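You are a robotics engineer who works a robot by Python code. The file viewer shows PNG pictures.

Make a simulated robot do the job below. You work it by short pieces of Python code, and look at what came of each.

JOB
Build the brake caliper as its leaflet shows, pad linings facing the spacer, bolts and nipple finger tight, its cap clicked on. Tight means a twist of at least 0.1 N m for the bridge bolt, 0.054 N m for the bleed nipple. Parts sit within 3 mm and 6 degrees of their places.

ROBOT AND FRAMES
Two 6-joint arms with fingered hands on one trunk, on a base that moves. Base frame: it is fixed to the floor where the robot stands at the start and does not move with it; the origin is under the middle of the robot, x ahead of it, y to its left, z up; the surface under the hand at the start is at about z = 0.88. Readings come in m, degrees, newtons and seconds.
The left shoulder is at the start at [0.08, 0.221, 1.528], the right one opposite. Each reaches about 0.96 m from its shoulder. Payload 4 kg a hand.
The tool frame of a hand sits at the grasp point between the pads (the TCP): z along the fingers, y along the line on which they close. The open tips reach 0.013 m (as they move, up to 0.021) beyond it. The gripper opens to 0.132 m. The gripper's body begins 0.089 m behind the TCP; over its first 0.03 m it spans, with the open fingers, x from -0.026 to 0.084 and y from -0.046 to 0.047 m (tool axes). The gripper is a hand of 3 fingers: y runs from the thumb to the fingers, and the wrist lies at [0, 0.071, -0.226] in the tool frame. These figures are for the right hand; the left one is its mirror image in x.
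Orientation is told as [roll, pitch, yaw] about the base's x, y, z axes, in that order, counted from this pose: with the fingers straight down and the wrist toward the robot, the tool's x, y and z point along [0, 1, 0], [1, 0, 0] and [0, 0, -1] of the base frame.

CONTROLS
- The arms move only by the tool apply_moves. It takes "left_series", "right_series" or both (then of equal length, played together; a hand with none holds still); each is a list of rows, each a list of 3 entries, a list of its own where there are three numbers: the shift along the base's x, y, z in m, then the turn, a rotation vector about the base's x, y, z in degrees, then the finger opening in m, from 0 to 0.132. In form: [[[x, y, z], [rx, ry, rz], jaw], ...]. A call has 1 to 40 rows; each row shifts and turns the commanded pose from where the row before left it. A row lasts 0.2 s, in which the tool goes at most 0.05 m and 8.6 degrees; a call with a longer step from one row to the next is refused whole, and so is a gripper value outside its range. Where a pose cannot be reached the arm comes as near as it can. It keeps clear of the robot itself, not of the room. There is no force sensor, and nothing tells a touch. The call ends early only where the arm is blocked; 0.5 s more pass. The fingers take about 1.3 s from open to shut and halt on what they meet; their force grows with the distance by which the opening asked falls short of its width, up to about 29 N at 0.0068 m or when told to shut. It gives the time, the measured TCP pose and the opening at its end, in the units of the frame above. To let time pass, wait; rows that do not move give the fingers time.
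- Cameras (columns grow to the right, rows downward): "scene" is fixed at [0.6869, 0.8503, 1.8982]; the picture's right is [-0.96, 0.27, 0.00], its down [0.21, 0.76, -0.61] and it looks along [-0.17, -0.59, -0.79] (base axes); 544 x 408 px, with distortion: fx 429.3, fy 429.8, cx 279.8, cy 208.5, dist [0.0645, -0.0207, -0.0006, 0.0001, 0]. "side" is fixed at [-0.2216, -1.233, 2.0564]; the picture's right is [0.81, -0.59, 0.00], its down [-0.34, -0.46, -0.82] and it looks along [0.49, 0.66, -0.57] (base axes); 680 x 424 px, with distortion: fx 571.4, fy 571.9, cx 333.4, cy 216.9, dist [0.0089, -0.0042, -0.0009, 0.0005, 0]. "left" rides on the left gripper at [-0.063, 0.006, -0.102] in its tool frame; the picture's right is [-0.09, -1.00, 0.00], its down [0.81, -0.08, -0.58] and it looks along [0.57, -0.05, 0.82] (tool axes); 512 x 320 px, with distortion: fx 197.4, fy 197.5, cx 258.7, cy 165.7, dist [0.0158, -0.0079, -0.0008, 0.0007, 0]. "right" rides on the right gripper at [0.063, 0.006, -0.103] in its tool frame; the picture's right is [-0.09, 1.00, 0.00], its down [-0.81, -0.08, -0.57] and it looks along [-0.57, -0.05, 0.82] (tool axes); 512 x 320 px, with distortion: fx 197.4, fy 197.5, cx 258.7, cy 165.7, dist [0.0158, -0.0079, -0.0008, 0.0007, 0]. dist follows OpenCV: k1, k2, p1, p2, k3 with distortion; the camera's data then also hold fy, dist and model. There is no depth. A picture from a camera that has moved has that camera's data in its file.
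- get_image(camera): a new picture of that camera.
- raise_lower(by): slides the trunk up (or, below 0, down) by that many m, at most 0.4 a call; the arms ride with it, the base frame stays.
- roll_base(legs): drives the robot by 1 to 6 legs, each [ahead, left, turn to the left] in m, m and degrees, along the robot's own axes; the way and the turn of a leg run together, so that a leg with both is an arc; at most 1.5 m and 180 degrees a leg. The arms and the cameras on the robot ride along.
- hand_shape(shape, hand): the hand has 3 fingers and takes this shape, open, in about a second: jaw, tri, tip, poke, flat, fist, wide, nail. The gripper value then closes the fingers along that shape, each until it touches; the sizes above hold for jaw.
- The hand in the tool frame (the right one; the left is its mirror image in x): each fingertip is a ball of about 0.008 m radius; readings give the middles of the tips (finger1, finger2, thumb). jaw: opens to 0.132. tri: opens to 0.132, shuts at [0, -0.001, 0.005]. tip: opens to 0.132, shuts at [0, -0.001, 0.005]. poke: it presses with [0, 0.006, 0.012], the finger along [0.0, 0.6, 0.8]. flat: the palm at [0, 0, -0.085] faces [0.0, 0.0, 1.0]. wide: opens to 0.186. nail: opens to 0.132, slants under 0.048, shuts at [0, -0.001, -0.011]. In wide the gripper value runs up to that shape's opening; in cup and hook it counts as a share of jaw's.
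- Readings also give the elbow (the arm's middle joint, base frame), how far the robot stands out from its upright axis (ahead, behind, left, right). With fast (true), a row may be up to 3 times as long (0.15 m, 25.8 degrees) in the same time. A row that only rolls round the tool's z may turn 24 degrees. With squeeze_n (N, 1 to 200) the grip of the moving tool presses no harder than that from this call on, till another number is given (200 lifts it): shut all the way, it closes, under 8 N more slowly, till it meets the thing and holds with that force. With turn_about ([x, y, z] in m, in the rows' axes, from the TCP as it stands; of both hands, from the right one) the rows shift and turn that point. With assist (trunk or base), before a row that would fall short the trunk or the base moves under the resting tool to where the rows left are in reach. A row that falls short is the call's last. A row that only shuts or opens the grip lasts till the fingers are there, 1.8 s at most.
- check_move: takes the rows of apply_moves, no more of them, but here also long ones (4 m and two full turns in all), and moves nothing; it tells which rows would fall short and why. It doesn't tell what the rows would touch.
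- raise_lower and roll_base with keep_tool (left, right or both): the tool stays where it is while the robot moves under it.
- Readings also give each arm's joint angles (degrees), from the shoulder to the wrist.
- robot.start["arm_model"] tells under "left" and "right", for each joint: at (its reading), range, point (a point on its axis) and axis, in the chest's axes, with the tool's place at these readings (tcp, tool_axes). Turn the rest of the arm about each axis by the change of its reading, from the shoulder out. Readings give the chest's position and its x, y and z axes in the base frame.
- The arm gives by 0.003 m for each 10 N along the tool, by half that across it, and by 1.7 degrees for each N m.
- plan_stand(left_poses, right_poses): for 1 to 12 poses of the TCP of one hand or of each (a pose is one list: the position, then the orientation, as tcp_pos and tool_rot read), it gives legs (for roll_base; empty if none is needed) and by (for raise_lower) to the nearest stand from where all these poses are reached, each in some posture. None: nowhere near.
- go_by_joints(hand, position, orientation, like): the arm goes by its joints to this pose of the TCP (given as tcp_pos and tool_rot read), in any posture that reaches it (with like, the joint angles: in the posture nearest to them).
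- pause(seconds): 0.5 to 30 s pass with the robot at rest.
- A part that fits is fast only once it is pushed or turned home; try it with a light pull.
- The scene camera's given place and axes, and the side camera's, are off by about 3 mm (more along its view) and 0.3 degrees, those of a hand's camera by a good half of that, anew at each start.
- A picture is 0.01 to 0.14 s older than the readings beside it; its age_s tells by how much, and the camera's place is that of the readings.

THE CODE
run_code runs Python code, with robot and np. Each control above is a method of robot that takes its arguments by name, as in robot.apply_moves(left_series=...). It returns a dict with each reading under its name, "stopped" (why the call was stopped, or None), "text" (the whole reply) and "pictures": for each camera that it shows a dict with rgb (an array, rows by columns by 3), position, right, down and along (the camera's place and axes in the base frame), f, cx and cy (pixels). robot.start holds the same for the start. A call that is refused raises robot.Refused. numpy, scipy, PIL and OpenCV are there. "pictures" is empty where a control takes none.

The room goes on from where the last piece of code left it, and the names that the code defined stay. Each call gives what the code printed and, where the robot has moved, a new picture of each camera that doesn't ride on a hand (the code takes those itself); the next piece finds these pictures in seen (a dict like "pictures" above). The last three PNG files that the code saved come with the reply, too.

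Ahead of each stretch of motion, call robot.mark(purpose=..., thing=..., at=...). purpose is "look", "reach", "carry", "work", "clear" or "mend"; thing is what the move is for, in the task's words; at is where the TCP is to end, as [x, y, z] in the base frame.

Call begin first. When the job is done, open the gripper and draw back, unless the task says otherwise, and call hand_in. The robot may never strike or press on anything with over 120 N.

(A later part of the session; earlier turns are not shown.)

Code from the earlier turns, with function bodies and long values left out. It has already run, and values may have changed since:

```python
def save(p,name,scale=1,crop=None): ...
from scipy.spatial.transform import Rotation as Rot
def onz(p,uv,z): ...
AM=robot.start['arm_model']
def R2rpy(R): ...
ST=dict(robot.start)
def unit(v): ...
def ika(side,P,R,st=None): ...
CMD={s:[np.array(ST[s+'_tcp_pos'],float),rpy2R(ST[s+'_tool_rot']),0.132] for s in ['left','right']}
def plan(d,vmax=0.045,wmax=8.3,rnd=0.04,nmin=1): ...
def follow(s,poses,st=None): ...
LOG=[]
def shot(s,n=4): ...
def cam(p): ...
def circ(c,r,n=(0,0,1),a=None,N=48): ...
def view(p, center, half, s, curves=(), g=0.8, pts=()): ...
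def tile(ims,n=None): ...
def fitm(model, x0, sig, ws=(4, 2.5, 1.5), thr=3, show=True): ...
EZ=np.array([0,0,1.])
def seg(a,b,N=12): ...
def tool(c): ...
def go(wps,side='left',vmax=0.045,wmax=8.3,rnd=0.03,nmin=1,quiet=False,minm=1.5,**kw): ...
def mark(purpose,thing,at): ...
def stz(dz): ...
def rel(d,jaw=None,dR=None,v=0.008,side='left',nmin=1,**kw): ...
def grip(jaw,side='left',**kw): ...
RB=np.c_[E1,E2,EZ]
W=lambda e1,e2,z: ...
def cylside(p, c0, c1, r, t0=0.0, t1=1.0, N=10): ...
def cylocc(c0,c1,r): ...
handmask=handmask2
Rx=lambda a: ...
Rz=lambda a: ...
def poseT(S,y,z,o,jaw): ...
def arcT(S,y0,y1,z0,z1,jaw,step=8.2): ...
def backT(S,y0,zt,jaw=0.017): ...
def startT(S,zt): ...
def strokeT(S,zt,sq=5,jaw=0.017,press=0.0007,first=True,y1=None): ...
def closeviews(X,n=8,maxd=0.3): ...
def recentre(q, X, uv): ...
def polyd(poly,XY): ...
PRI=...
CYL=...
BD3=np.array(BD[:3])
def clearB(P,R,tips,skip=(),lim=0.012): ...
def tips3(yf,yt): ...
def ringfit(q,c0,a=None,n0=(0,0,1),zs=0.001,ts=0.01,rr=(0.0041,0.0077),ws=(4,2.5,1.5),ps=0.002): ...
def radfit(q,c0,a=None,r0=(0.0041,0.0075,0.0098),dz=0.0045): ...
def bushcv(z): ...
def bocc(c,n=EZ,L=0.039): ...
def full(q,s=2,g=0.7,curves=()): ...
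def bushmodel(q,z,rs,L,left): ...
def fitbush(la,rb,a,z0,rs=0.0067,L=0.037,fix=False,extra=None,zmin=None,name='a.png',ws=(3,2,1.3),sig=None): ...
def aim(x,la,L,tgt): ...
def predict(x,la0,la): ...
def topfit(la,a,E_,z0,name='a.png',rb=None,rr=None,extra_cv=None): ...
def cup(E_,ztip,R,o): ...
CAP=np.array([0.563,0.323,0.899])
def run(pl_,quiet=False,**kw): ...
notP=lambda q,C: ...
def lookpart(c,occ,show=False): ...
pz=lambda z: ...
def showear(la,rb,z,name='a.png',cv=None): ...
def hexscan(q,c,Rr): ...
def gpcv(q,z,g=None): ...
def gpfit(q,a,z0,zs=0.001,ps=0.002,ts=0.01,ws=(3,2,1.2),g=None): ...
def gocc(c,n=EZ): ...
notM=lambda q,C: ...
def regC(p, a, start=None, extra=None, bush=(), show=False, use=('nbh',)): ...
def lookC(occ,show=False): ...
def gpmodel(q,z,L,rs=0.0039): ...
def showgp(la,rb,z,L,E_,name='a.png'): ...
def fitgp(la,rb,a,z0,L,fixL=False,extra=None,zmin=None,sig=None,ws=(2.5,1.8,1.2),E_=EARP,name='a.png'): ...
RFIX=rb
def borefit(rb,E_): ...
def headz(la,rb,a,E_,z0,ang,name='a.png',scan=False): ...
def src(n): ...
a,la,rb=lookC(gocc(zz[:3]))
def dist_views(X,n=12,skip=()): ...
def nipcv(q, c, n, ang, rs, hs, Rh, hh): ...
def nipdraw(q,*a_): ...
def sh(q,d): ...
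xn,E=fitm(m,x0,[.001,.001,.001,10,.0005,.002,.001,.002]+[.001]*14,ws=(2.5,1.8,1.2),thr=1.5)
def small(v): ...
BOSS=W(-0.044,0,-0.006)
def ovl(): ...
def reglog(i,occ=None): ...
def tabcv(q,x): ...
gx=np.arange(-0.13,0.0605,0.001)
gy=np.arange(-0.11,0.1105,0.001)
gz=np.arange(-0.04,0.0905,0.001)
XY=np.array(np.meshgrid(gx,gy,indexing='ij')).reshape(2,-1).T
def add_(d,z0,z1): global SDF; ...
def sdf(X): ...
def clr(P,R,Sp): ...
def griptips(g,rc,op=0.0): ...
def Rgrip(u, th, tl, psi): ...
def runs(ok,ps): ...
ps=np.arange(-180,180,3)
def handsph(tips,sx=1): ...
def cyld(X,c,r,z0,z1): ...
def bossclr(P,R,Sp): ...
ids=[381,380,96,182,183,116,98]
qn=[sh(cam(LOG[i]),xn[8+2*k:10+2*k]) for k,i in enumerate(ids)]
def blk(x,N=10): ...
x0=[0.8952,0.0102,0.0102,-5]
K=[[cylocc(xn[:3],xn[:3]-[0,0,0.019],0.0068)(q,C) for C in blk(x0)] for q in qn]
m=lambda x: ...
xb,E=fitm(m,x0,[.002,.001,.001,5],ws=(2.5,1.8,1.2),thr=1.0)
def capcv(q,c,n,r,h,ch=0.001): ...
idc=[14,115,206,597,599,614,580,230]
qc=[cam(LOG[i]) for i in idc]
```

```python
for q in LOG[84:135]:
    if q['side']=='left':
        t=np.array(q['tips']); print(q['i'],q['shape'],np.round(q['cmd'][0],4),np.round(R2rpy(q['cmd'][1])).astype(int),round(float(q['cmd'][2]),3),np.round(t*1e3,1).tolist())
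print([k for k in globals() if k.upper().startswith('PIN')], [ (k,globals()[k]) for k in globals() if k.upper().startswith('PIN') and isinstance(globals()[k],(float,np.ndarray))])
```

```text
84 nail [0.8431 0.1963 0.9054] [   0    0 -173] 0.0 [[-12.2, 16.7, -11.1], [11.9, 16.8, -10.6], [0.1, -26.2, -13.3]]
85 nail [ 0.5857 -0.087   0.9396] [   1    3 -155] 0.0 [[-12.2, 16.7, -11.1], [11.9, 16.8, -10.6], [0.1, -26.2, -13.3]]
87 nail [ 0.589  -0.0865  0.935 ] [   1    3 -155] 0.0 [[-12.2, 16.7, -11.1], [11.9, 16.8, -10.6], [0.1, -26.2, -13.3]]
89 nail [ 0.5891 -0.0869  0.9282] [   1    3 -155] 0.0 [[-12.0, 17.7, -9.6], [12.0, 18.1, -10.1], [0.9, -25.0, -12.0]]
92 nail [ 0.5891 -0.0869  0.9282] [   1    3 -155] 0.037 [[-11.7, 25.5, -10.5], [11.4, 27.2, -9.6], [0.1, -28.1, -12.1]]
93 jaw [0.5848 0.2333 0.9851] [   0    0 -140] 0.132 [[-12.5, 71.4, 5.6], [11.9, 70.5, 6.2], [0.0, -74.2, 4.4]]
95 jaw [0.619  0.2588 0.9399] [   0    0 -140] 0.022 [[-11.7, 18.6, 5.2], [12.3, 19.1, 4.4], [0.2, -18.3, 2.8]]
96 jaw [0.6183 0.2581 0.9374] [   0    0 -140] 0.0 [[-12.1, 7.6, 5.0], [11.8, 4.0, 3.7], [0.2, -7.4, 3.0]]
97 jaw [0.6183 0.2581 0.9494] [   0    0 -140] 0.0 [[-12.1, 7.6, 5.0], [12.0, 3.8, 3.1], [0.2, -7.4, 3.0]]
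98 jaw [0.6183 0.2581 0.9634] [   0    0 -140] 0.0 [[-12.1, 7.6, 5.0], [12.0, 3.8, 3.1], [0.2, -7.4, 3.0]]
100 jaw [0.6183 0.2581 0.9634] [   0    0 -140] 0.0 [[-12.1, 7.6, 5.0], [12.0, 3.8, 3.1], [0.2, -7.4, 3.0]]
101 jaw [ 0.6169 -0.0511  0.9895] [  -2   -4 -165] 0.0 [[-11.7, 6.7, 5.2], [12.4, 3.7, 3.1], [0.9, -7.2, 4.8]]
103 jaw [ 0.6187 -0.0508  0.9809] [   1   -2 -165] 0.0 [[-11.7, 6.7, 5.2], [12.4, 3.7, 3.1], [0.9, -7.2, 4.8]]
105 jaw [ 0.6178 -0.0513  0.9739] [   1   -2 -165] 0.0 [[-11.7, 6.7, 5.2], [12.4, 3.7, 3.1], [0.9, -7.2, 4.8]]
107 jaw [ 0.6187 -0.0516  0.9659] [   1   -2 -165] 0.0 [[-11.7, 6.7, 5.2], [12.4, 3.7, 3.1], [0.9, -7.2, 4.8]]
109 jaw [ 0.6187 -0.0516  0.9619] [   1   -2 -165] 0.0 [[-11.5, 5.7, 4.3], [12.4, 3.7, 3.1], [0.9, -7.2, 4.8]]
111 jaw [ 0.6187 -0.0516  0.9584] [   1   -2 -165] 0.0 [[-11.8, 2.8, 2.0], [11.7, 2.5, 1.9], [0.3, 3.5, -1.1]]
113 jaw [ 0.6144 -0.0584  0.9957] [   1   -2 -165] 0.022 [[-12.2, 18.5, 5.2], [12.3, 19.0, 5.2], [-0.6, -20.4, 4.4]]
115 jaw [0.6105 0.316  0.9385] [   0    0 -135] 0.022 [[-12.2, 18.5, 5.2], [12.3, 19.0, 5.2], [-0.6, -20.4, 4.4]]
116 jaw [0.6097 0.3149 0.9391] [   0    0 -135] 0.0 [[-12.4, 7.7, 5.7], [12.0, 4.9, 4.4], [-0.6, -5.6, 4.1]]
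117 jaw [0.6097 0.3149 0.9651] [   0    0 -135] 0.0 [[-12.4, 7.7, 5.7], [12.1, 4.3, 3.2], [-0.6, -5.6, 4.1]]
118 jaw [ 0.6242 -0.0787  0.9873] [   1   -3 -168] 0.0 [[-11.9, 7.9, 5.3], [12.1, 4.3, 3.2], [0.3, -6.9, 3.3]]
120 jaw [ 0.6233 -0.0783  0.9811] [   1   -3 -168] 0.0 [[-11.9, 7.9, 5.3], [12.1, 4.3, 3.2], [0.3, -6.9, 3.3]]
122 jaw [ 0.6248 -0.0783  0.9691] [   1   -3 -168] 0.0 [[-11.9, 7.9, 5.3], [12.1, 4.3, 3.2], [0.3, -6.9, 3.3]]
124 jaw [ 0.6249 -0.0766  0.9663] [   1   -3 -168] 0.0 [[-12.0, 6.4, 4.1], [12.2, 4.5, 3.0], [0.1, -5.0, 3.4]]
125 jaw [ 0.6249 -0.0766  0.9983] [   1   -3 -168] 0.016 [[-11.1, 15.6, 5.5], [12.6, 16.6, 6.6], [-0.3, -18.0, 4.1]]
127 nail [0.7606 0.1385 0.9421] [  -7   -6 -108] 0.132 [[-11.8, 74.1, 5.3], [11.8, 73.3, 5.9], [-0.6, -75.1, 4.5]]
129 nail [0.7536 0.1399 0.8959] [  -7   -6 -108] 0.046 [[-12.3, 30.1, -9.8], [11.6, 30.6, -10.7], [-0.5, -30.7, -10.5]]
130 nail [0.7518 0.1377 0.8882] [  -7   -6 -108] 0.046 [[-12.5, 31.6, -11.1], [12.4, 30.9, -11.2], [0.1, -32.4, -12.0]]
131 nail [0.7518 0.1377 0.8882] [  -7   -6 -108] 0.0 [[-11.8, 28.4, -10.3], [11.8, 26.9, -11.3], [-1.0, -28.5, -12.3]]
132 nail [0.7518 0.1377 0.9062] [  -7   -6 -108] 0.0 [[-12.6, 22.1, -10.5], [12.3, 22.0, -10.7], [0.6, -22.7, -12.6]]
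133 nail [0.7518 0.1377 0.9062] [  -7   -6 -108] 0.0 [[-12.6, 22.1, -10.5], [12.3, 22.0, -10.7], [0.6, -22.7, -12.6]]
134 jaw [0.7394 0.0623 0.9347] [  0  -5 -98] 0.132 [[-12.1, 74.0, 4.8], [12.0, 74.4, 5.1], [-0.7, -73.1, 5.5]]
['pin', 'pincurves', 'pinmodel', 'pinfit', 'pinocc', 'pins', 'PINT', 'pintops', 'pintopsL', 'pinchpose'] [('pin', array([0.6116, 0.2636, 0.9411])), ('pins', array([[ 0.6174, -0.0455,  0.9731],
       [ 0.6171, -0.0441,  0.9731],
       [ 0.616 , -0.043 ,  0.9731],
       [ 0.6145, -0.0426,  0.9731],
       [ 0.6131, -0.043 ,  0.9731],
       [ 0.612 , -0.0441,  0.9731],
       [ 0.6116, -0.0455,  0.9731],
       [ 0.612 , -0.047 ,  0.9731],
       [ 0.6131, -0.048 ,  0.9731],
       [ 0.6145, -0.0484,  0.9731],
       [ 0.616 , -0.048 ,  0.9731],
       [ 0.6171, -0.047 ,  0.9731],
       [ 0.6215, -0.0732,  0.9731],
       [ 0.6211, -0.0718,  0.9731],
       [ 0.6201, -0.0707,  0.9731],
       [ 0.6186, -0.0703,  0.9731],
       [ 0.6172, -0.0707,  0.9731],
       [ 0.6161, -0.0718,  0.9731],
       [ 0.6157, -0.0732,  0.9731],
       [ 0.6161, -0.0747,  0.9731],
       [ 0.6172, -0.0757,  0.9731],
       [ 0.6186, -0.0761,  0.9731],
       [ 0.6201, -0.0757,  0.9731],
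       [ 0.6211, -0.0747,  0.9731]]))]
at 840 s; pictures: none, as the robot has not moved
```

```python
def bigsph(tips,sx):
    Sp=handsph(tips,sx); extra=[[0,0.071*t,-0.13-0.096*t,0.05] for t in (0.15,0.5,1.0)]+[[-sx*0.063,0.006,-0.112,0.028]]
    return np.vstack([Sp,extra])
def hh(Pl,Rl,tl,Pr,Rr,tr):
    a_=bigsph(tl,1); b_=bigsph(tr,-1); Xa=Pl+a_[:,:3]@Rl.T; Xb=Pr+b_[:,:3]@Rr.T
    return (np.linalg.norm(Xa[:,None]-Xb[None],axis=2)-a_[:,3,None]-b_[None,:,3]).min()
print(CMD['right'][0],R2rpy(CMD['right'][1]),RFIX['position'],ST['right_joint angles'])
def pinchT(span,g=1):
    h=span/2; ys=[0.0043,h] if g>0 else [h,0.0043]
    return [[-0.012,ys[0],0.0035 if g>0 else 0.005],[0.012,ys[1],0.005 if g>0 else 0.0035],[0,-h,0.004]],np.array([g*0.006,0,0.0045]),unit([g*0.012,span,0.001])
def opened(y): return [[-0.012,y,0.005],[0.012,y,0.005],[0,-y,0.004]]
for nm,span,yo,zc in (('stem',0.015,0.0125,0.0115),('hex',0.0215,0.0155,0.003)):
    t0,M,u=pinchT(span); Sp=np.vstack([handsph(t0),handsph(opened(yo))])
    for th in (-15,-22):
        print(nm,th)
        for psi in (-20,-30,-40,-50,-70,-90,-100,-110):
            R=Rgrip(u,th,0,psi); P=W(-0.044,0,zc)-R@M
            so=[x for x in ika('left',P,R,None) if x[1][3]>12 and abs(x[1][4])<100]
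            print('  ',psi,np.round(R2rpy(R)),'clr %.1f'%(clr(P,R,Sp)[0]*1e3),'hands %.0f'%(hh(P,R,t0,CMD['right'][0],CMD['right'][1],ST['right_fingertips'])*1e3),(round(so[0][0]),so[0][1].round().astype(int).tolist()) if so else None)
```

```text
[ 0.5013 -0.1433  0.9792] [ 69.6   0.  -47.2] [ 0.4496 -0.1986  1.0721] [24.9, -12.1, 0.0, 86.9, 69.3, -103.9, -7.0]
stem -15
   -20 [ 14.   7. -58.] clr -2.1 hands 18 (-3, [-45, 36, 0, 39, -23, -118, -12])
   -30 [ 14.   7. -68.] clr -0.4 hands 11 (-2, [-46, 32, 0, 47, -30, -117, -22])
   -40 [ 14.   7. -78.] clr 1.2 hands 9 (0, [-47, 28, 0, 53, -36, -115, -32])
   -50 [ 14.   7. -88.] clr 2.5 hands 6 (4, [-48, 24, 0, 60, -41, -111, -41])
   -70 [  14.    7. -108.] clr 5.4 hands 18 (15, [-49, 16, 0, 70, -47, -100, -58])
   -90 [  14.    7. -128.] clr 5.0 hands 21 (29, [-48, 10, 0, 79, -48, -86, -74])
   -100 [  14.    7. -138.] clr -0.1 hands 20 (37, [-46, 7, 0, 83, -47, -78, -82])
   -110 [  14.    7. -148.] clr -4.8 hands 22 (45, [-45, 4, 0, 86, -45, -70, -91])
stem -22
   -20 [ 19.  11. -57.] clr -1.8 hands 7 (1, [-47, 43, 0, 23, -25, -114, -5])
   -30 [ 19.  11. -67.] clr -0.0 hands -1 (-2, [-48, 35, 0, 38, -33, -117, -17])
   -40 [ 19.  11. -77.] clr 1.2 hands -4 (0, [-50, 29, 0, 48, -40, -115, -27])
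   -50 [ 19.  11. -87.] clr 2.5 hands -10 (4, [-51, 24, 0, 56, -45, -111, -36])
   -70 [  19.   11. -107.] clr 5.4 hands -3 (15, [-51, 15, 0, 69, -52, -100, -53])
   -90 [  19.   11. -127.] clr 5.4 hands 17 (31, [-50, 7, 0, 80, -54, -84, -67])
   -100 [  19.   11. -137.] clr 2.9 hands 16 (40, [-49, 4, 0, 84, -53, -75, -75])
   -110 [  19.   11. -147.] clr -0.7 hands 20 (49, [-46, 1, 0, 87, -51, -66, -83])
hex -15
   -20 [ 14.   5. -49.] clr -3.1 hands 7 (-1, [-44, 39, 0, 33, -16, -116, -2])
   -30 [ 14.   5. -59.] clr 2.6 hands 9 (-2, [-45, 34, 0, 41, -23, -117, -12])
   -40 [ 14.   5. -69.] clr 6.1 hands 4 (0, [-46, 30, 0, 48, -30, -115, -22])
   -50 [ 14.   5. -79.] clr 8.1 hands 2 (2, [-47, 26, 0, 55, -35, -113, -32])
   -70 [ 14.   5. -99.] clr 11.2 hands 7 (11, [-48, 19, 0, 66, -43, -104, -49])
   -90 [  14.    5. -119.] clr 7.8 hands 20 (24, [-48, 12, 0, 75, -47, -91, -66])
   -100 [  14.    5. -129.] clr 2.3 hands 23 (31, [-47, 9, 0, 79, -47, -84, -74])
   -110 [  14.    5. -139.] clr -3.7 hands 22 (39, [-45, 7, 0, 82, -46, -76, -82])
hex -22
   -20 [ 20.   9. -48.] clr -1.9 hands -4 None
   -30 [ 20.   9. -58.] clr 3.8 hands -2 (0, [-47, 39, 0, 31, -26, -115, -6])
   -40 [ 20.   9. -68.] clr 6.8 hands -11 (0, [-49, 32, 0, 42, -33, -115, -16])
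   -50 [ 20.   9. -78.] clr 8.5 hands -11 (2, [-50, 27, 0, 51, -39, -113, -26])
   -70 [ 20.   9. -98.] clr 11.2 hands -7 (12, [-51, 18, 0, 65, -48, -103, -44])
   -90 [  20.    9. -118.] clr 9.8 hands 7 (26, [-50, 10, 0, 76, -52, -89, -59])
   -100 [  20.    9. -128.] clr 5.9 hands 16 (34, [-49, 6, 0, 80, -52, -81, -67])
   -110 [  20.    9. -138.] clr 0.4 hands 18 (43, [-47, 3, 0, 84, -51, -72, -75])
at 840 s; pictures: none, as the robot has not moved
```

```python
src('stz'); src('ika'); print(AM['left']['range'],AM['right']['range'], ST['chest_position'] if 'chest_position' in ST else [k for k in ST])
def best(side,P,R,dz=0):
    so=[x for x in ika(side,P,R,stz(dz)) if x[1][3]>12 and abs(x[1][4])<100]
    return (round(so[0][0]),so[0][1].round().astype(int).tolist()) if so else None
t0,M,u=pinchT(0.0215)
for dz in (-0.1,0,0.05,0.1):
    print('left',dz,[ (psi,(best('left',W(-0.044,0,0.003)-Rgrip(u,-20,0,psi)@M,Rgrip(u,-20,0,psi),dz) or [None])[0]) for psi in (-25,-35,-45,-55,-70,-105)])
t0r,Mr,ur=pinchT(0.0215,-1)
for dz in (-0.1,0,0.05):
    print('right',dz)
    for psi in (45,55,70,90,110,125):
        R=Rgrip(ur,20,0,psi); print('  ',psi,np.round(R2rpy(R)),best('right',W(-0.044,0,0.003)-R@Mr,R,dz))
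```

```text
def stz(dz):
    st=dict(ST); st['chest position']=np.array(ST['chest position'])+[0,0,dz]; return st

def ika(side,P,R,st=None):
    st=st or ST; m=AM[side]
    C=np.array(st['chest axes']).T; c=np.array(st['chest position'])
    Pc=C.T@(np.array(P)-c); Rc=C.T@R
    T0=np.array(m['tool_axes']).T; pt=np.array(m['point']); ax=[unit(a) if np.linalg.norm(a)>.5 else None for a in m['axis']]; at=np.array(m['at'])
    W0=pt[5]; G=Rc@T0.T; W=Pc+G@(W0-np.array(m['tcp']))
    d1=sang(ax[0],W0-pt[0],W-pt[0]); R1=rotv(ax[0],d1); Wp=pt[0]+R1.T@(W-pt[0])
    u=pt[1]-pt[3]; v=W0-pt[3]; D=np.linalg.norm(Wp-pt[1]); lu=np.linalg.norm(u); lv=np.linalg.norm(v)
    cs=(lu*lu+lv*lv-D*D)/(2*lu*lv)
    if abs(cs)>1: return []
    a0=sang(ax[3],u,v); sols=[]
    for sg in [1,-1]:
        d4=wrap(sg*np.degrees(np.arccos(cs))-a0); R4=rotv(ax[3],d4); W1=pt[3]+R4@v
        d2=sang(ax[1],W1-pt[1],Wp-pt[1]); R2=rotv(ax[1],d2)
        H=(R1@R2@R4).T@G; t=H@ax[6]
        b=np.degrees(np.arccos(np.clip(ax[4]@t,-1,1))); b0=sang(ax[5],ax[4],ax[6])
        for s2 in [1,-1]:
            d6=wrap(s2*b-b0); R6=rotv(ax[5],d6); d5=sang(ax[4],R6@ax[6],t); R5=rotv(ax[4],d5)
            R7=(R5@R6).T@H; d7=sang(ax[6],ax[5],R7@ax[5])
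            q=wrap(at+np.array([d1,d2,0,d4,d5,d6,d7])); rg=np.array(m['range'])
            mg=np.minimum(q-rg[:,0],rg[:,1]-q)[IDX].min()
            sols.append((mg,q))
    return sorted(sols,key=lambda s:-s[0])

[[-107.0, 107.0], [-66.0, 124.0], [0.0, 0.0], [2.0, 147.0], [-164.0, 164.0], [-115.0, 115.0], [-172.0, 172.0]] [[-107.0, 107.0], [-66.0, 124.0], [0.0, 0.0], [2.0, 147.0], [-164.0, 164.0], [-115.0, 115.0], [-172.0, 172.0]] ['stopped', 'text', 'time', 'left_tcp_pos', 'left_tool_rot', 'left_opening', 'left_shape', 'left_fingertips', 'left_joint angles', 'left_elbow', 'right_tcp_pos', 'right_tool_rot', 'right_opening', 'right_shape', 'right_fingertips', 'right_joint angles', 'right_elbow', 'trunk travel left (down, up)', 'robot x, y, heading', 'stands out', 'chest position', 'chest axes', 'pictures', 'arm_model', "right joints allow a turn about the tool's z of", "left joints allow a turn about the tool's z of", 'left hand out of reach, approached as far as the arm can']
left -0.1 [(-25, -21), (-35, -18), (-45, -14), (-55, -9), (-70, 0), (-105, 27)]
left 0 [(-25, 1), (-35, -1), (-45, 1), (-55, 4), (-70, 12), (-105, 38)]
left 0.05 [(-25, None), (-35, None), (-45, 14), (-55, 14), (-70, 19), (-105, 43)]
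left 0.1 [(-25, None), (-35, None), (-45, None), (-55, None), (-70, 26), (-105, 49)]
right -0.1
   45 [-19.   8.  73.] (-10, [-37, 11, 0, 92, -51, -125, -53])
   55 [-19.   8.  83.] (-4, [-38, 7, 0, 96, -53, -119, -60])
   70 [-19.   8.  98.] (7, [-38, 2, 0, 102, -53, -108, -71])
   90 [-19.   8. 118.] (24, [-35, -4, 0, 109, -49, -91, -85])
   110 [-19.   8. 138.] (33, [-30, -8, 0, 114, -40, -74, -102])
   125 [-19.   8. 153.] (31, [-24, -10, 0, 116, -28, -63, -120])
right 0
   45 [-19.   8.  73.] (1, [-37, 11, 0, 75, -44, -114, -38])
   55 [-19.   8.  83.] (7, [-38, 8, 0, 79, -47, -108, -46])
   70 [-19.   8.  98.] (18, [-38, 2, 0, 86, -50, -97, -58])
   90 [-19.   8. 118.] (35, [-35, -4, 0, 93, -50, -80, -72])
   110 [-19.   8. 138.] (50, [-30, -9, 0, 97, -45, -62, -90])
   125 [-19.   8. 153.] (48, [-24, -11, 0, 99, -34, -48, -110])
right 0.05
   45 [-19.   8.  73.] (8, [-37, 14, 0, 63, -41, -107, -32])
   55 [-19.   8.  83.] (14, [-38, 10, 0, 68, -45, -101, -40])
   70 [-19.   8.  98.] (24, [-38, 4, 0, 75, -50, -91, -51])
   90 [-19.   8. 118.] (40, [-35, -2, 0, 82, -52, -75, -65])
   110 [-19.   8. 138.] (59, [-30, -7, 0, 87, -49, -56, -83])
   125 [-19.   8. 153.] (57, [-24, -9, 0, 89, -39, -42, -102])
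at 840 s; pictures: none, as the robot has not moved
```

```python
Pr0,Rr0,_=CMD['right']; trr=ST['right_fingertips']; SR=bigsph(trr,-1)
tS,MS,uS=pinchT(0.015); tH,MH,uH=pinchT(0.0215)
def lpose(kind,psi,z,th=-20):
    M,u=(MS,uS) if kind=='stem' else (MH,uH); R=Rgrip(u,th,0,psi); return W(-0.044,0,z)-R@M,R
LS=[]
for kind,tp,z in (('stem',tS,0.022),('stem',tS,0.04),('hex',opened(0.0155),0.002)):
    for psi in ((-55,) if kind=='stem' else (-47,-62,-77,-92,-107)):
        P,R=lpose(kind,psi,z); b=bigsph(tp,1); LS.append(np.c_[P+b[:,:3]@R.T,b[:,3]])
LA=np.vstack(LS)
def seen_(o,X,Sph):
    d=X-o; L=np.linalg.norm(d); d=d/L; s=(Sph[:,:3]-o)@d; dist=np.sqrt(np.maximum(np.sum((Sph[:,:3]-o)**2,1)-s*s,0))-Sph[:,3]
    return dist[(s<L)&(s>0.03)].min(initial=0.05)
rng=np.random.default_rng(1); res=[]
for it in range(6000):
    dP=rng.uniform([-0.09,-0.08,-0.075],[0.03,0.03,0.0]); yaw=rng.uniform(-25,35); pit=rng.uniform(-8,30)
    R=Rz(yaw)@Rot.from_rotvec(Rr0[:,1]*pit,degrees=True).as_matrix()@Rr0; P=Pr0+dP
    X=P+SR[:,:3]@R.T; low=(X[:,2]-SR[:,3])[X[:,0]+SR[:,3]>0.47].min(initial=1)
    if low<0.912: continue
    o=P+R@np.array([0.063,0.006,-0.103]); v=BOSS-o; al=R@np.array([-0.57,-0.05,0.82])
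    if np.degrees(np.arccos(unit(v)@al))>28: continue
    vis=min(seen_(o,W(-0.044,0,z),LS[0]) for z in (-0.006,-0.002,0.002))
    if vis<0.003: continue
    b=best('right',P,R)
    if not b or b[0]<5: continue
    c=(np.linalg.norm(X[:,None]-LA[None,:,:3],axis=2)-SR[:,3,None]-LA[None,:,3]).min()
    if c<0.02 or clr(P,R,SR)[0]<0.015: continue
    res.append((np.linalg.norm(v),vis,c,np.round(dP,3).tolist(),round(yaw),round(pit),b,round(np.degrees(np.arcsin(-unit(v)[2]))),round(np.degrees(np.arctan2(-v[1],-v[0]))),round(low,3)))
print(len(res), (Rot.from_rotvec(Rr0[:,1]*10,degrees=True).as_matrix()@Rr0)[:,2],Rr0[:,2])
for r_ in sorted(res)[:15]: print(np.round(r_[:3],3),r_[3:])
```

```text
29 [ 0.7217  0.6683 -0.1805] [ 0.6877  0.6368 -0.3486]
[0.197 0.004 0.023] ([0.021, -0.016, -0.043], 11, 1, (5, [25, 2, 0, 64, 63, -110, -21]), 32, -112, np.float64(0.916))
[0.217 0.004 0.023] ([0.02, -0.036, -0.037], 6, 4, (5, [29, 1, 0, 65, 65, -110, -22]), 30, -113, np.float64(0.922))
[0.222 0.005 0.021] ([0.023, -0.047, -0.041], -2, 7, (10, [32, -2, 0, 64, 70, -105, -24]), 26, -114, np.float64(0.918))
[0.222 0.004 0.034] ([0.011, -0.046, -0.045], 2, 2, (7, [32, -2, 0, 68, 65, -108, -21]), 27, -115, np.float64(0.914))
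[0.223 0.005 0.026] ([0.018, -0.045, -0.043], 1, 8, (7, [32, 0, 0, 61, 68, -108, -27]), 26, -115, np.float64(0.916))
[0.224 0.006 0.024] ([0.024, -0.047, -0.042], 3, 9, (6, [32, 2, 0, 58, 67, -109, -28]), 25, -112, np.float64(0.916))
[0.226 0.004 0.021] ([0.009, -0.046, -0.043], -9, 16, (13, [34, -5, 0, 60, 77, -102, -34]), 22, -122, np.float64(0.913))
[0.232 0.004 0.024] ([0.006, -0.039, -0.031], 0, 18, (5, [33, 0, 0, 55, 73, -110, -36]), 23, -120, np.float64(0.923))
[0.238 0.006 0.028] ([0.017, -0.059, -0.039], -4, 14, (8, [35, 0, 0, 56, 72, -107, -33]), 22, -116, np.float64(0.918))
[0.247 0.004 0.027] ([0.0, -0.068, -0.035], -16, 18, (14, [38, -8, 0, 63, 80, -101, -34]), 21, -124, np.float64(0.92))
[0.248 0.004 0.03 ] ([0.015, -0.066, -0.026], -2, 9, (5, [36, -2, 0, 66, 69, -110, -25]), 27, -114, np.float64(0.933))
[0.251 0.004 0.031] ([-0.005, -0.057, -0.028], -7, 22, (6, [38, -2, 0, 55, 76, -109, -40]), 20, -123, np.float64(0.922))
[0.252 0.003 0.059] ([-0.066, -0.016, -0.044], -4, 14, (6, [38, -13, 0, 69, 69, -109, -35]), 20, -139, np.float64(0.915))
[0.256 0.004 0.024] ([-0.006, -0.059, -0.021], -7, 24, (5, [38, -2, 0, 55, 77, -110, -41]), 21, -123, np.float64(0.929))
[0.256 0.004 0.042] ([-0.036, -0.047, -0.036], -8, 19, (6, [40, -8, 0, 61, 74, -109, -39]), 19, -131, np.float64(0.92))
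at 840 s; pictures: none, as the robot has not moved
```

```python
print('leaflet foot',onz(rb,np.array([[356,100],[511,144]]),0.885))
Rr1=Rz(2)@Rot.from_rotvec(Rr0[:,1]*3,degrees=True).as_matrix()@Rr0; Pr1=Pr0+[0.011,-0.046,-0.042]
print('right tips',np.round([Pr1+Rr1@t for t in trr],3),best('right',Pr1,Rr1))
NT=np.array([0.5478,0.2207,0.9152])
Rp=Rgrip(uS,-20,0,-75); o=np.array([0.001,0,-0.001])
Pp=NT-[0,0,0.0028]-Rp@MS+o; print(Pp,R2rpy(Rp),best('left',Pp,Rp))
P,R,j=CMD['left']
Rmid=Rot.from_rotvec(0.45*Rot.from_matrix(Rp@R.T).as_rotvec()).as_matrix()@R
wl=[(P+[-0.003,0.002,0.028],R,0.013,0.03),(np.array([0.568,0.04,1.022]),Rmid,0.013),(Pp+[0,-0.005,0.045],Rp,0.013),(Pp+[0,0,0.016],Rp,0.013,0.02)]
pp=plan({'left':wl,'right':[(Pr1,Rr1,0.132)]},rnd=0.02)
print(len(pp['left']),follow('left',pp['left'])[0],follow('right',pp['right'])[0])
SL=handsph(opened(0.0153))
for l,r_ in zip(pp['left'],pp['right']): print(np.round(l[0],3),'clr %.0f'%(clr(l[0],l[1],SL)[0]*1e3),'hands %.0f'%(hh(l[0],l[1],opened(0.0153),r_[0],r_[1],trr)*1e3),'rclr %.0f'%(clr(r_[0],r_[1],SR)[0]*1e3))
# the hand against the stands on the mat at the pick-up
X=Pp+SL[:,:3]@Rp.T; i=np.argsort(X[:,2]-SL[:,3])[:5]; print(np.round(np.c_[X[i]-np.r_[NT[:2],0],SL[i,3]],4))
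```

```text
leaflet foot [[ 0.699  -0.139   0.885 ]
 [ 0.7205 -0.3011  0.885 ]]
right tips [[ 0.57  -0.236  0.948]
 [ 0.564 -0.241  0.924]
 [ 0.461 -0.134  0.936]] (7, [32, -2, 0, 68, 65, -108, -21])
[0.5421 0.223  0.9138] [  17.5948   10.1084 -112.617 ] (50, [-13, -10, 0, 95, -51, -65, -80])
14 33.56802606987216 6.536135204310682
[ 0.6   -0.133  1.004] clr 22 hands 37 rclr 60
[ 0.596 -0.121  1.021] clr 28 hands 55 rclr 57
[ 0.59  -0.084  1.022] clr 25 hands 91 rclr 54
[ 0.583 -0.047  1.022] clr 25 hands 109 rclr 50
[ 0.577 -0.01   1.022] clr 28 hands 120 rclr 47
[0.57  0.027 1.022] clr 44 hands 140 rclr 43
[0.565 0.063 1.014] clr 62 hands 163 rclr 40
[0.56  0.096 1.002] clr 85 hands 185 rclr 37
[0.555 0.13  0.99 ] clr 73 hands 211 rclr 33
[0.55  0.164 0.978] clr 60 hands 239 rclr 30
[0.545 0.197 0.966] clr 47 hands 270 rclr 26
[0.542 0.219 0.95 ] clr 31 hands 290 rclr 23
[0.542 0.222 0.936] clr 17 hands 288 rclr 20
[0.542 0.223 0.93 ] clr 10 hands 287 rclr 19
[[-0.0199 -0.0049  0.8945  0.002 ]
 [-0.0148 -0.0073  0.8963  0.002 ]
 [-0.0201 -0.0064  0.9029  0.0073]
 [-0.0221 -0.0091  0.9049  0.0076]
 [-0.0241 -0.0119  0.907   0.0079]]
at 840 s; pictures: none, as the robot has not moved
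```

```python
mark('reach','bleed nipple',Pp)
run(pp)
a=shot('left',8); q=cam(a); NG=tuple(xn[4:8])
def nipfit(qs,a,PR,z0,sig,ws=(3,2,1.2),extra=None,show=True):
    # z0 = top (3), tilt (2), hexagon angle
    K=[[k&handmask(q,C,a,grow=0.0,PR=PR)&(extra(q,C) if extra else True) for C,cl,k in nipcv(q,z0[:3],[z0[3],z0[4],1],z0[5],*NG)] for q in qs]
    m=lambda z:[(q,C,'any',cl,k) for q,ks in zip(qs,K) for (C,cl,_),k in zip(nipcv(q,z[:3],[z[3],z[4],1],z[5],*NG),ks)]
    z,E=fitm(m,z0,sig,ws=ws,thr=1.5,show=show); M=m(z)
    return z,[np.vstack([k[1][k[4]] for k in M if k[0] is q]) for q in qs]
zn,cv=nipfit([q],a,tool(a),np.r_[xn[:3],0,0,xn[3]],[.002,.002,.001,1e-4,1e-4,3],ws=(4,3,2,1.2))
P,R=tool(a); print(zn,'cmd-vis',np.round((CMD['left'][0]-P)*1e3,1),a['tips'])
save(tile([view(q,zn[:3]-[0,0,0.006],(45,40),12,cv,g=0.8)]),'a.png')
```

```text
left pos [0.542  0.2241 0.9314] rot [17.6, 10.2, -112.5] err mm [-0.1  1.1  1.6] deg [ 0.1 -0.   0.1] open 0.013 q [-13.1, -11.2, 0.0, 98.7, -50.5, -67.6, -82.6] t 843.9
right pos [ 0.5119 -0.192   0.9359] rot [72.4, 0.2, -45.2] err mm [-0.4 -2.7 -1.3] deg [0.  0.3 0. ] open 0.132 q [32.5, -2.1, 0.0, 67.4, 64.6, -109.1, -21.0] t 843.9
n 51 median px 0.12 sd [0.0012 0.0003 0.0013 0.0002 0.0002 4.84  ]
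[ 0.5466  0.2203  0.9149  0.     -0.      8.7443] cmd-vis [-0.6 -2.  -0.3] [[-0.0119, 0.0151, 0.0062], [0.012, 0.0156, 0.0057], [0.0008, -0.0157, 0.0045]]
at 844 s; pictures: scene, side, a.png
```

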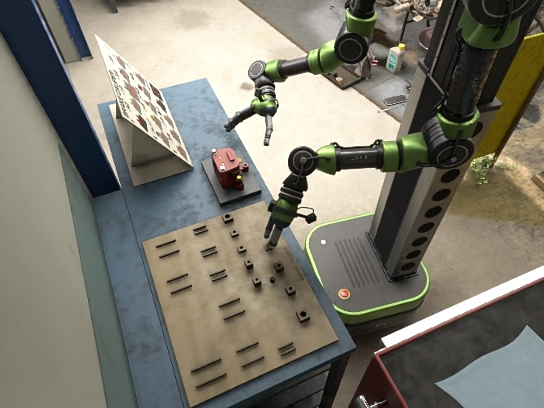

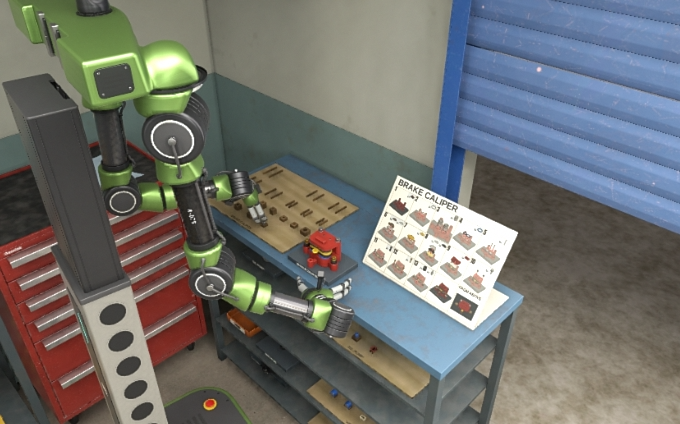

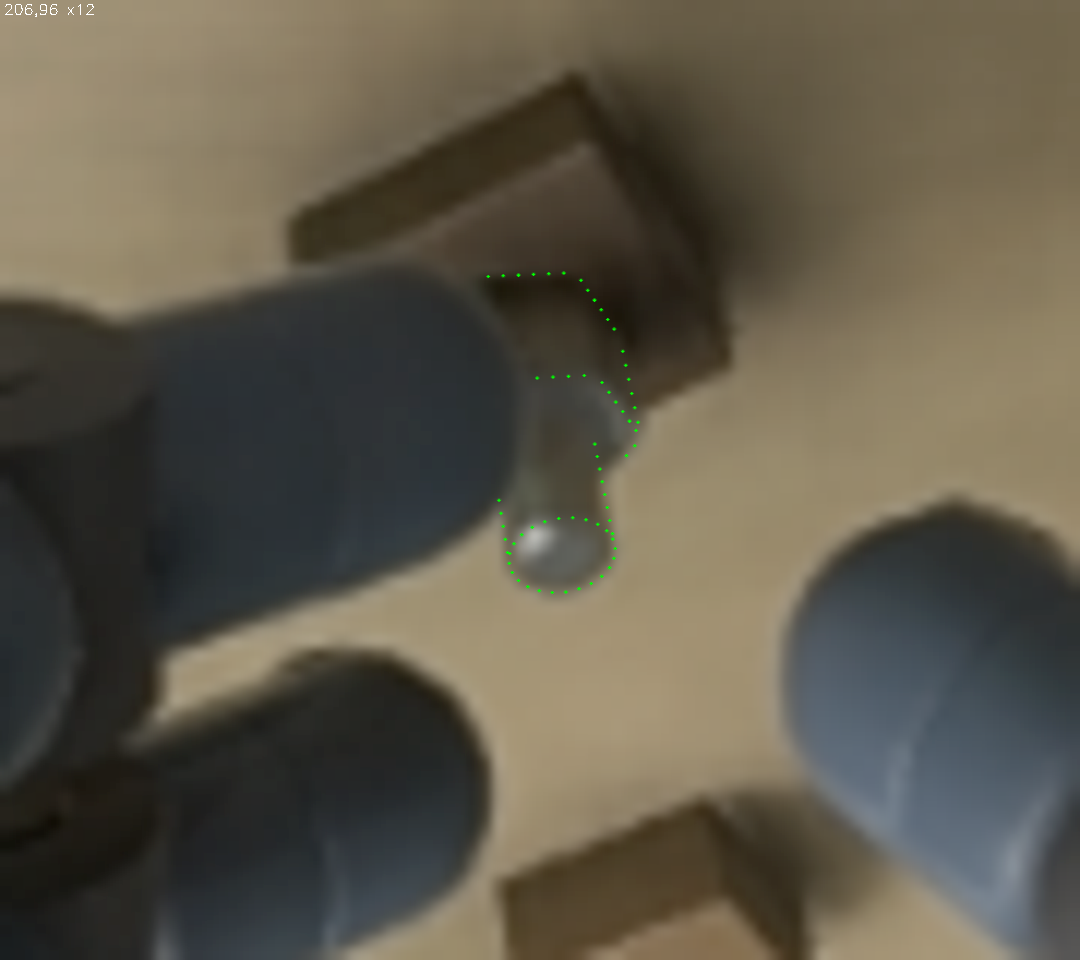

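```python
MS=np.array([0.0062,0,0.0046])
Pn=zn[:3]-[0,0,0.0026]-R@MS+(CMD['left'][0]-P); print(Pn-CMD['left'][0])
go([(Pn,CMD['left'][1],0.013,0.008)])
a1=a; a=shot('left',8); q=cam(a); P,R=tool(a)
zn,cv=nipfit([q],a,(P,R),zn,[.0015,.0015,.0005,1e-4,1e-4,3],ws=(3,2,1.2))
print(zn,'pinch point in tool',np.round(R.T@(zn[:3]-[0,0,0.0026]-P)*1e3,1),'cmd-vis',np.round((CMD['left'][0]-P)*1e3,1),a['tips'])
save(tile([view(q,zn[:3]-[0,0,0.006],(45,40),12,cv+[np.array([P+R@t for t in a['tips']])],g=0.8)]),'a.png')
```

```text
[-0.0031 -0.0024 -0.0154]
left pos [0.5389 0.223  0.9166] rot [17.6, 10.2, -112.5] err mm [-0.1  2.3  2.1] deg [ 0.1 -0.   0.1] open 0.013 q [-13.7, -11.2, 0.0, 96.3, -51.4, -66.6, -80.2] t 844.9
n 73 median px 0.23 sd [0.0017 0.0003 0.0015 0.0002 0.0002 6.8226]
[ 0.5453  0.2206  0.9168 -0.      0.     12.3756] pinch point in tool [4.6 0.4 4.3] cmd-vis [-0.9 -2.  -2.6] [[-0.0119, 0.0151, 0.0062], [0.012, 0.0156, 0.0057], [0.0008, -0.0157, 0.0045]]
at 845 s; pictures: scene, side, a.png
```

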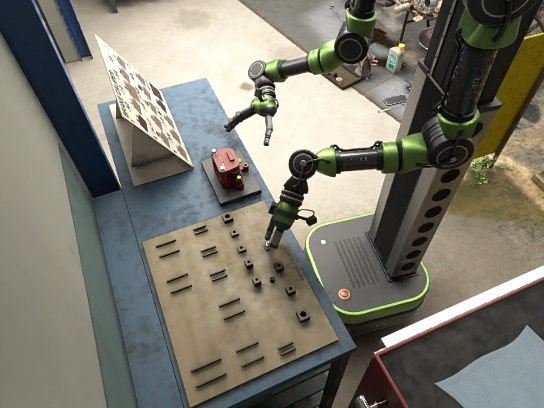

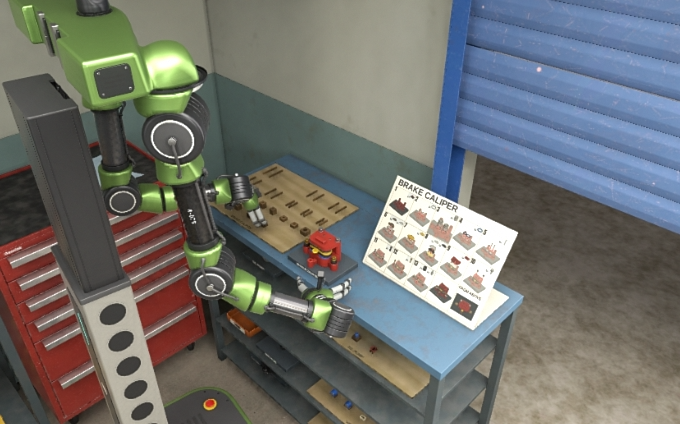

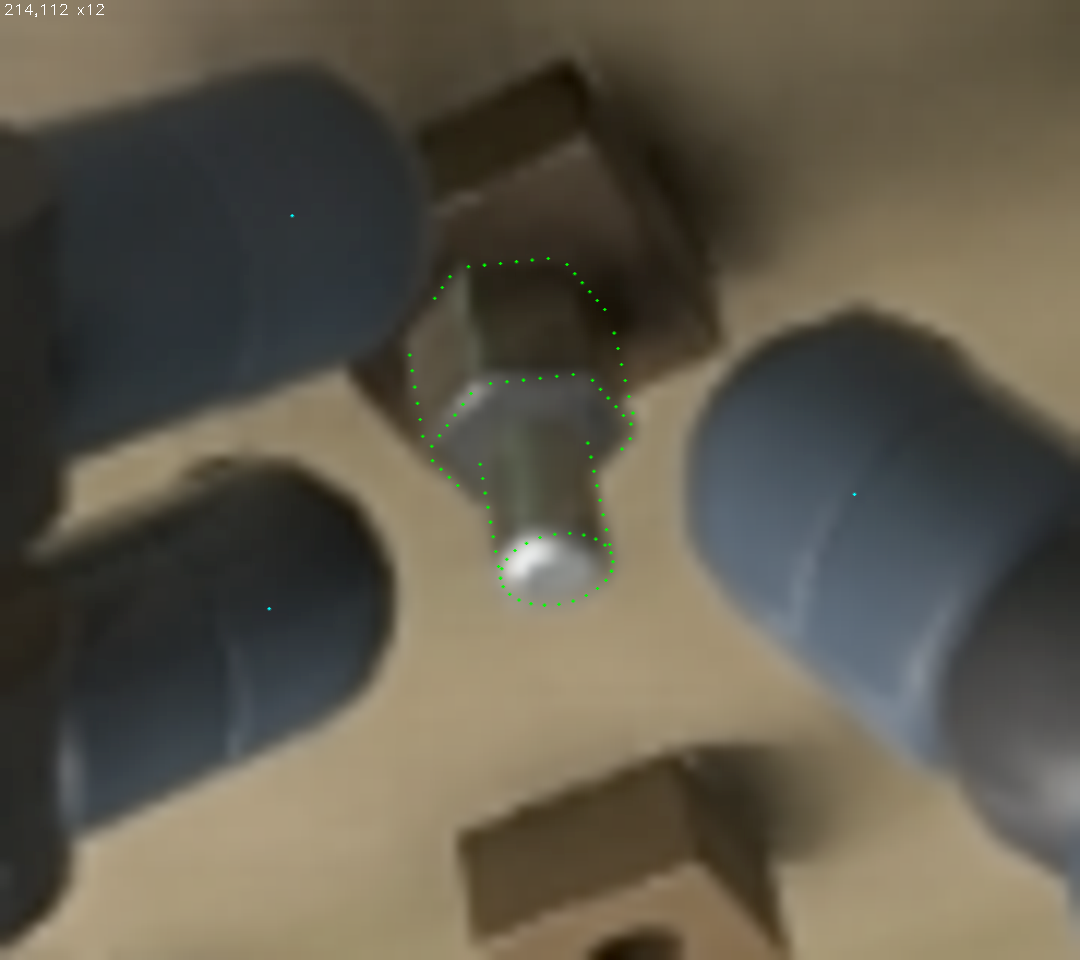

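```python
def blk2(c,N=10):
    a_=Rz(xb[3]); out=[]
    for z in (xb[0]-xn[2],0.8874-xn[2]):
        V=[c+[0,0,z]+a_@np.array([sx*xb[1],sy*xb[2],0]) for sx,sy in((1,1),(-1,1),(-1,-1),(1,-1),(1,1))]
        out+=[seg(V[i]+0.08*(V[i+1]-V[i]),V[i]+0.92*(V[i+1]-V[i]),N) for i in range(4)]
    return out
for aa in (a1,a):
    q=cam(aa); P,R=tool(aa); c0=np.array([0.547,0.2205,0.915])
    Kb=[handmask(q,C,aa,grow=0.0005,PR=(P,R))&cylocc(c0,c0-[0,0,0.019],0.0068)(q,C)&(i<4 or i==5) for i,C in enumerate(blk2(c0))]
    Kn=[k&handmask(q,C,aa,grow=0.0,PR=(P,R)) for C,cl,k in nipcv(q,c0,EZ,8.5,*NG)]
    m=lambda z:[(q,C,'any',False,k) for C,k in zip(blk2(z[:3]),Kb)]+[(q,C,'any',cl,k) for (C,cl,_),k in zip(nipcv(q,z[:3],EZ,8.5,*NG),Kn)]
    for sz in (0.002,0.0001):
        z,E=fitm(m,c0,[.002,.002,sz],ws=(3,2,1.2),thr=1.5); print(z,'in tool',np.round(R.T@(z[:3]-[0,0,0.0026]-P)*1e3,1))
print(a['tcp'][0],P)
M=m(z); save(tile([view(q,z[:3]-[0,0,0.006],(45,40),12,[np.vstack([k[1][k[4]] for k in M])],g=0.8)]),'a.png')
```

```text
n 65 median px 0.16 sd [0.0012 0.0002 0.0013]
[0.5473 0.2201 0.9142] in tool [ 0.5  6.  18.8]
n 65 median px 0.19 sd [0.0003 0.0001 0.0002]
[0.5465 0.2203 0.915 ] in tool [-0.   6.  17.8]
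n 84 median px 0.25 sd [0.0013 0.0003 0.0012]
[0.5458 0.2204 0.9164] in tool [5.1 0.4 4.9]
n 84 median px 0.25 sd [0.0003 0.0001 0.0002]
[0.5473 0.2202 0.915 ] in tool [6.  0.3 6.7]
[0.5389 0.223  0.9166] [0.5399 0.2227 0.917 ]
at 845 s; pictures: a.png
```

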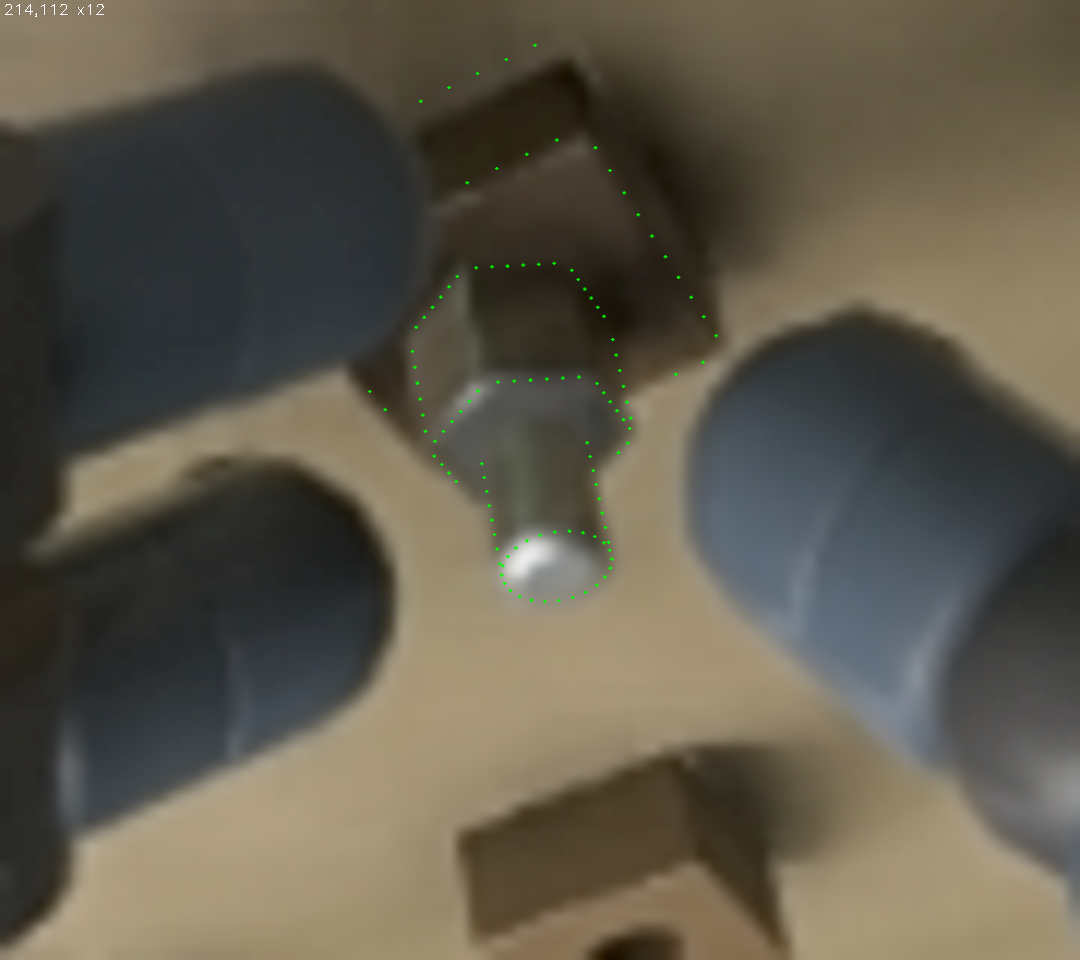

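```python
Pc,Rc,_=CMD['left']; d=Rc@np.array([-0.0006,0.0003,0.0012])+[0,0,-0.0006]; print(d)
run({'left':[[Pc+d,Rc,0.013],[Pc+d,Rc,0.013]]},quiet=True)
grip(0.0,squeeze_n=5)
a=shot('left',8); q=cam(a); P,R=tool(a)
zn,cv=nipfit([q],a,(P,R),np.r_[0.547,0.2203,0.9152,0,0,8.5],[.0015,.0015,.0003,.04,.04,8],ws=(3,2,1.2))
print(zn,'pinch point in tool',np.round(R.T@(zn[:3]-[0,0,0.0026]-P)*1e3,1),'cmd-vis',np.round((CMD['left'][0]-P)*1e3,1),a['tips'])
save(tile([view(q,zn[:3]-[0,0,0.006],(45,40),12,cv+[np.array([P+R@t for t in a['tips']])],g=0.8)]),'a.png')
```

```text
[-0.0002  0.     -0.002 ]
opening 0.0 [[-0.0123, 0.0034, 0.0038], [0.0114, 0.0072, 0.0049], [0.0, -0.0071, 0.0024]] [0.5382, 0.2226, 0.9144] t 846.8
n 17 median px 0.20 sd [ 0.0009  0.0004  0.0006  0.0734  0.0548 11.9891]
[ 0.5484  0.2212  0.9153 -0.0167 -0.0065  6.3427] pinch point in tool [ 7.3 -1.9  3.8] cmd-vis [-1.3 -1.7 -1.2] [[-0.0123, 0.0034, 0.0038], [0.0114, 0.0072, 0.0049], [0.0, -0.0071, 0.0024]]
at 847 s; pictures: scene, side, a.png
```

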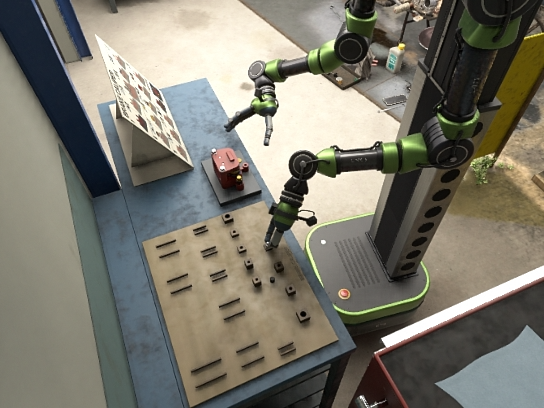

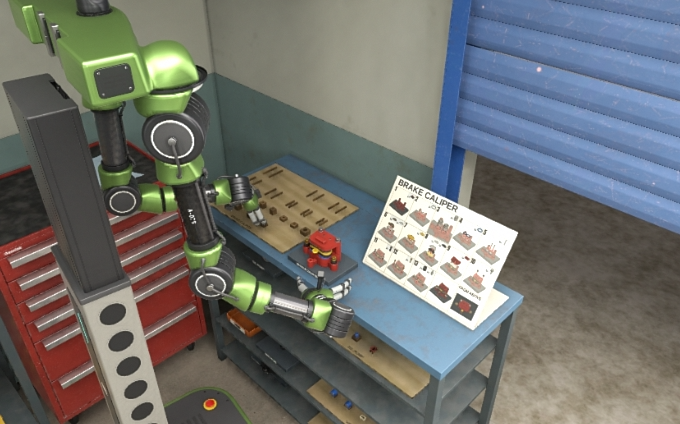

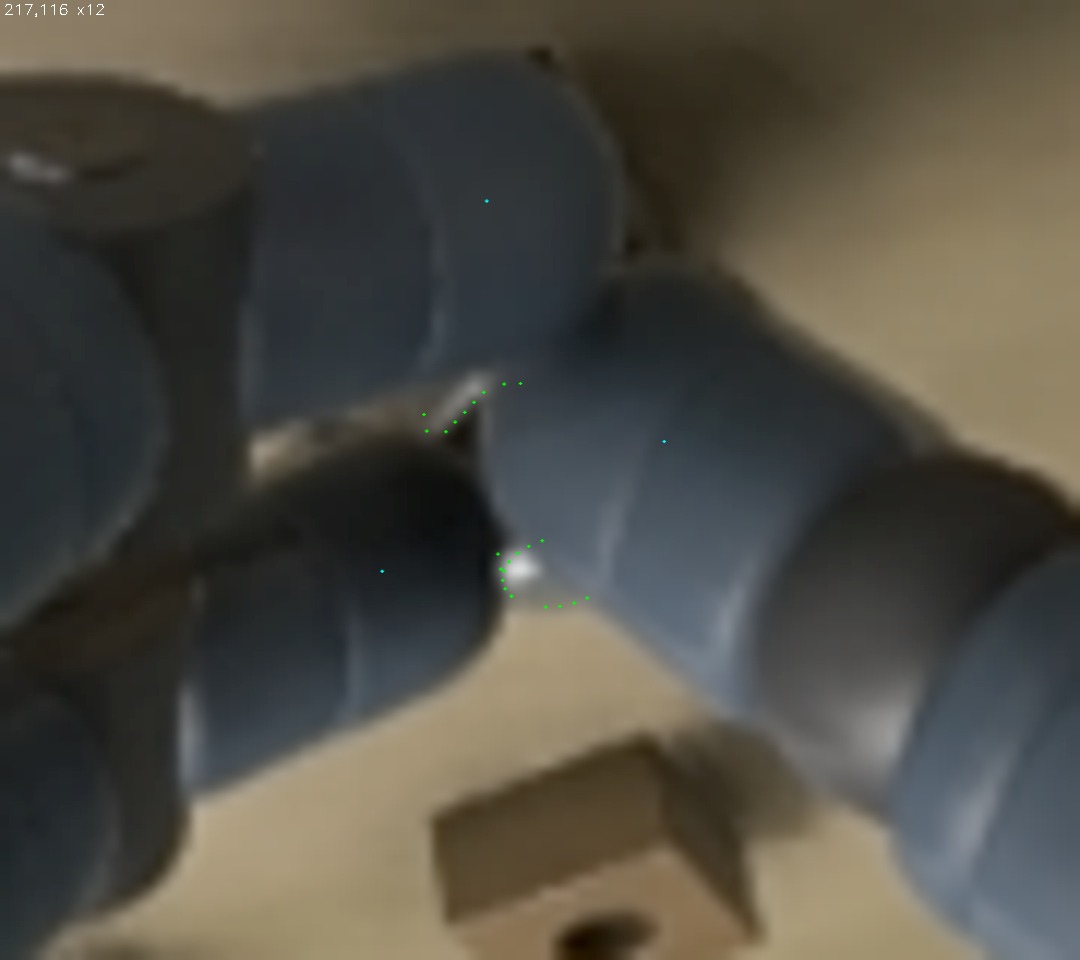

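```python
Pi,Ri=lpose('stem',-52,0.0125); mark('carry','bleed nipple',Pi)
ag=a; zg=zn.copy()
rel([0,0,0.015],v=0.005)
a=shot('left',8); q=cam(a); P,R=tool(a); xp=predict(zg,cam(ag),q); print(a['tips'])
cv=[np.vstack([C[k] for C,cl,k in nipcv(q,xp[:3],[xp[3],xp[4],1],zg[5],*NG)])]
sc=robot.get_image(camera='scene')['pictures']['scene']; sd=robot.get_image(camera='side')['pictures']['side']; b=shot('right',8)
save(tile([view(q,xp[:3]-[0,0,0.012],(45,45),10,cv,g=0.7),view(cam(b),xp[:3]-[0,0,0.012],(28,28),16,[],g=0.7)]),'a.png')
```

```text
left pos [0.5392 0.222  0.9295] rot [17.6, 10.2, -112.5] err mm [0.4 1.3 2. ] deg [ 0.1 -0.   0.1] open 0.0 q [-13.7, -11.5, 0.0, 98.5, -50.7, -67.8, -81.8] t 848.2
[[-0.0123, 0.0034, 0.0038], [0.0116, 0.0032, 0.0038], [-0.0008, -0.0058, 0.0044]]
at 848 s; pictures: scene, side, a.png
```

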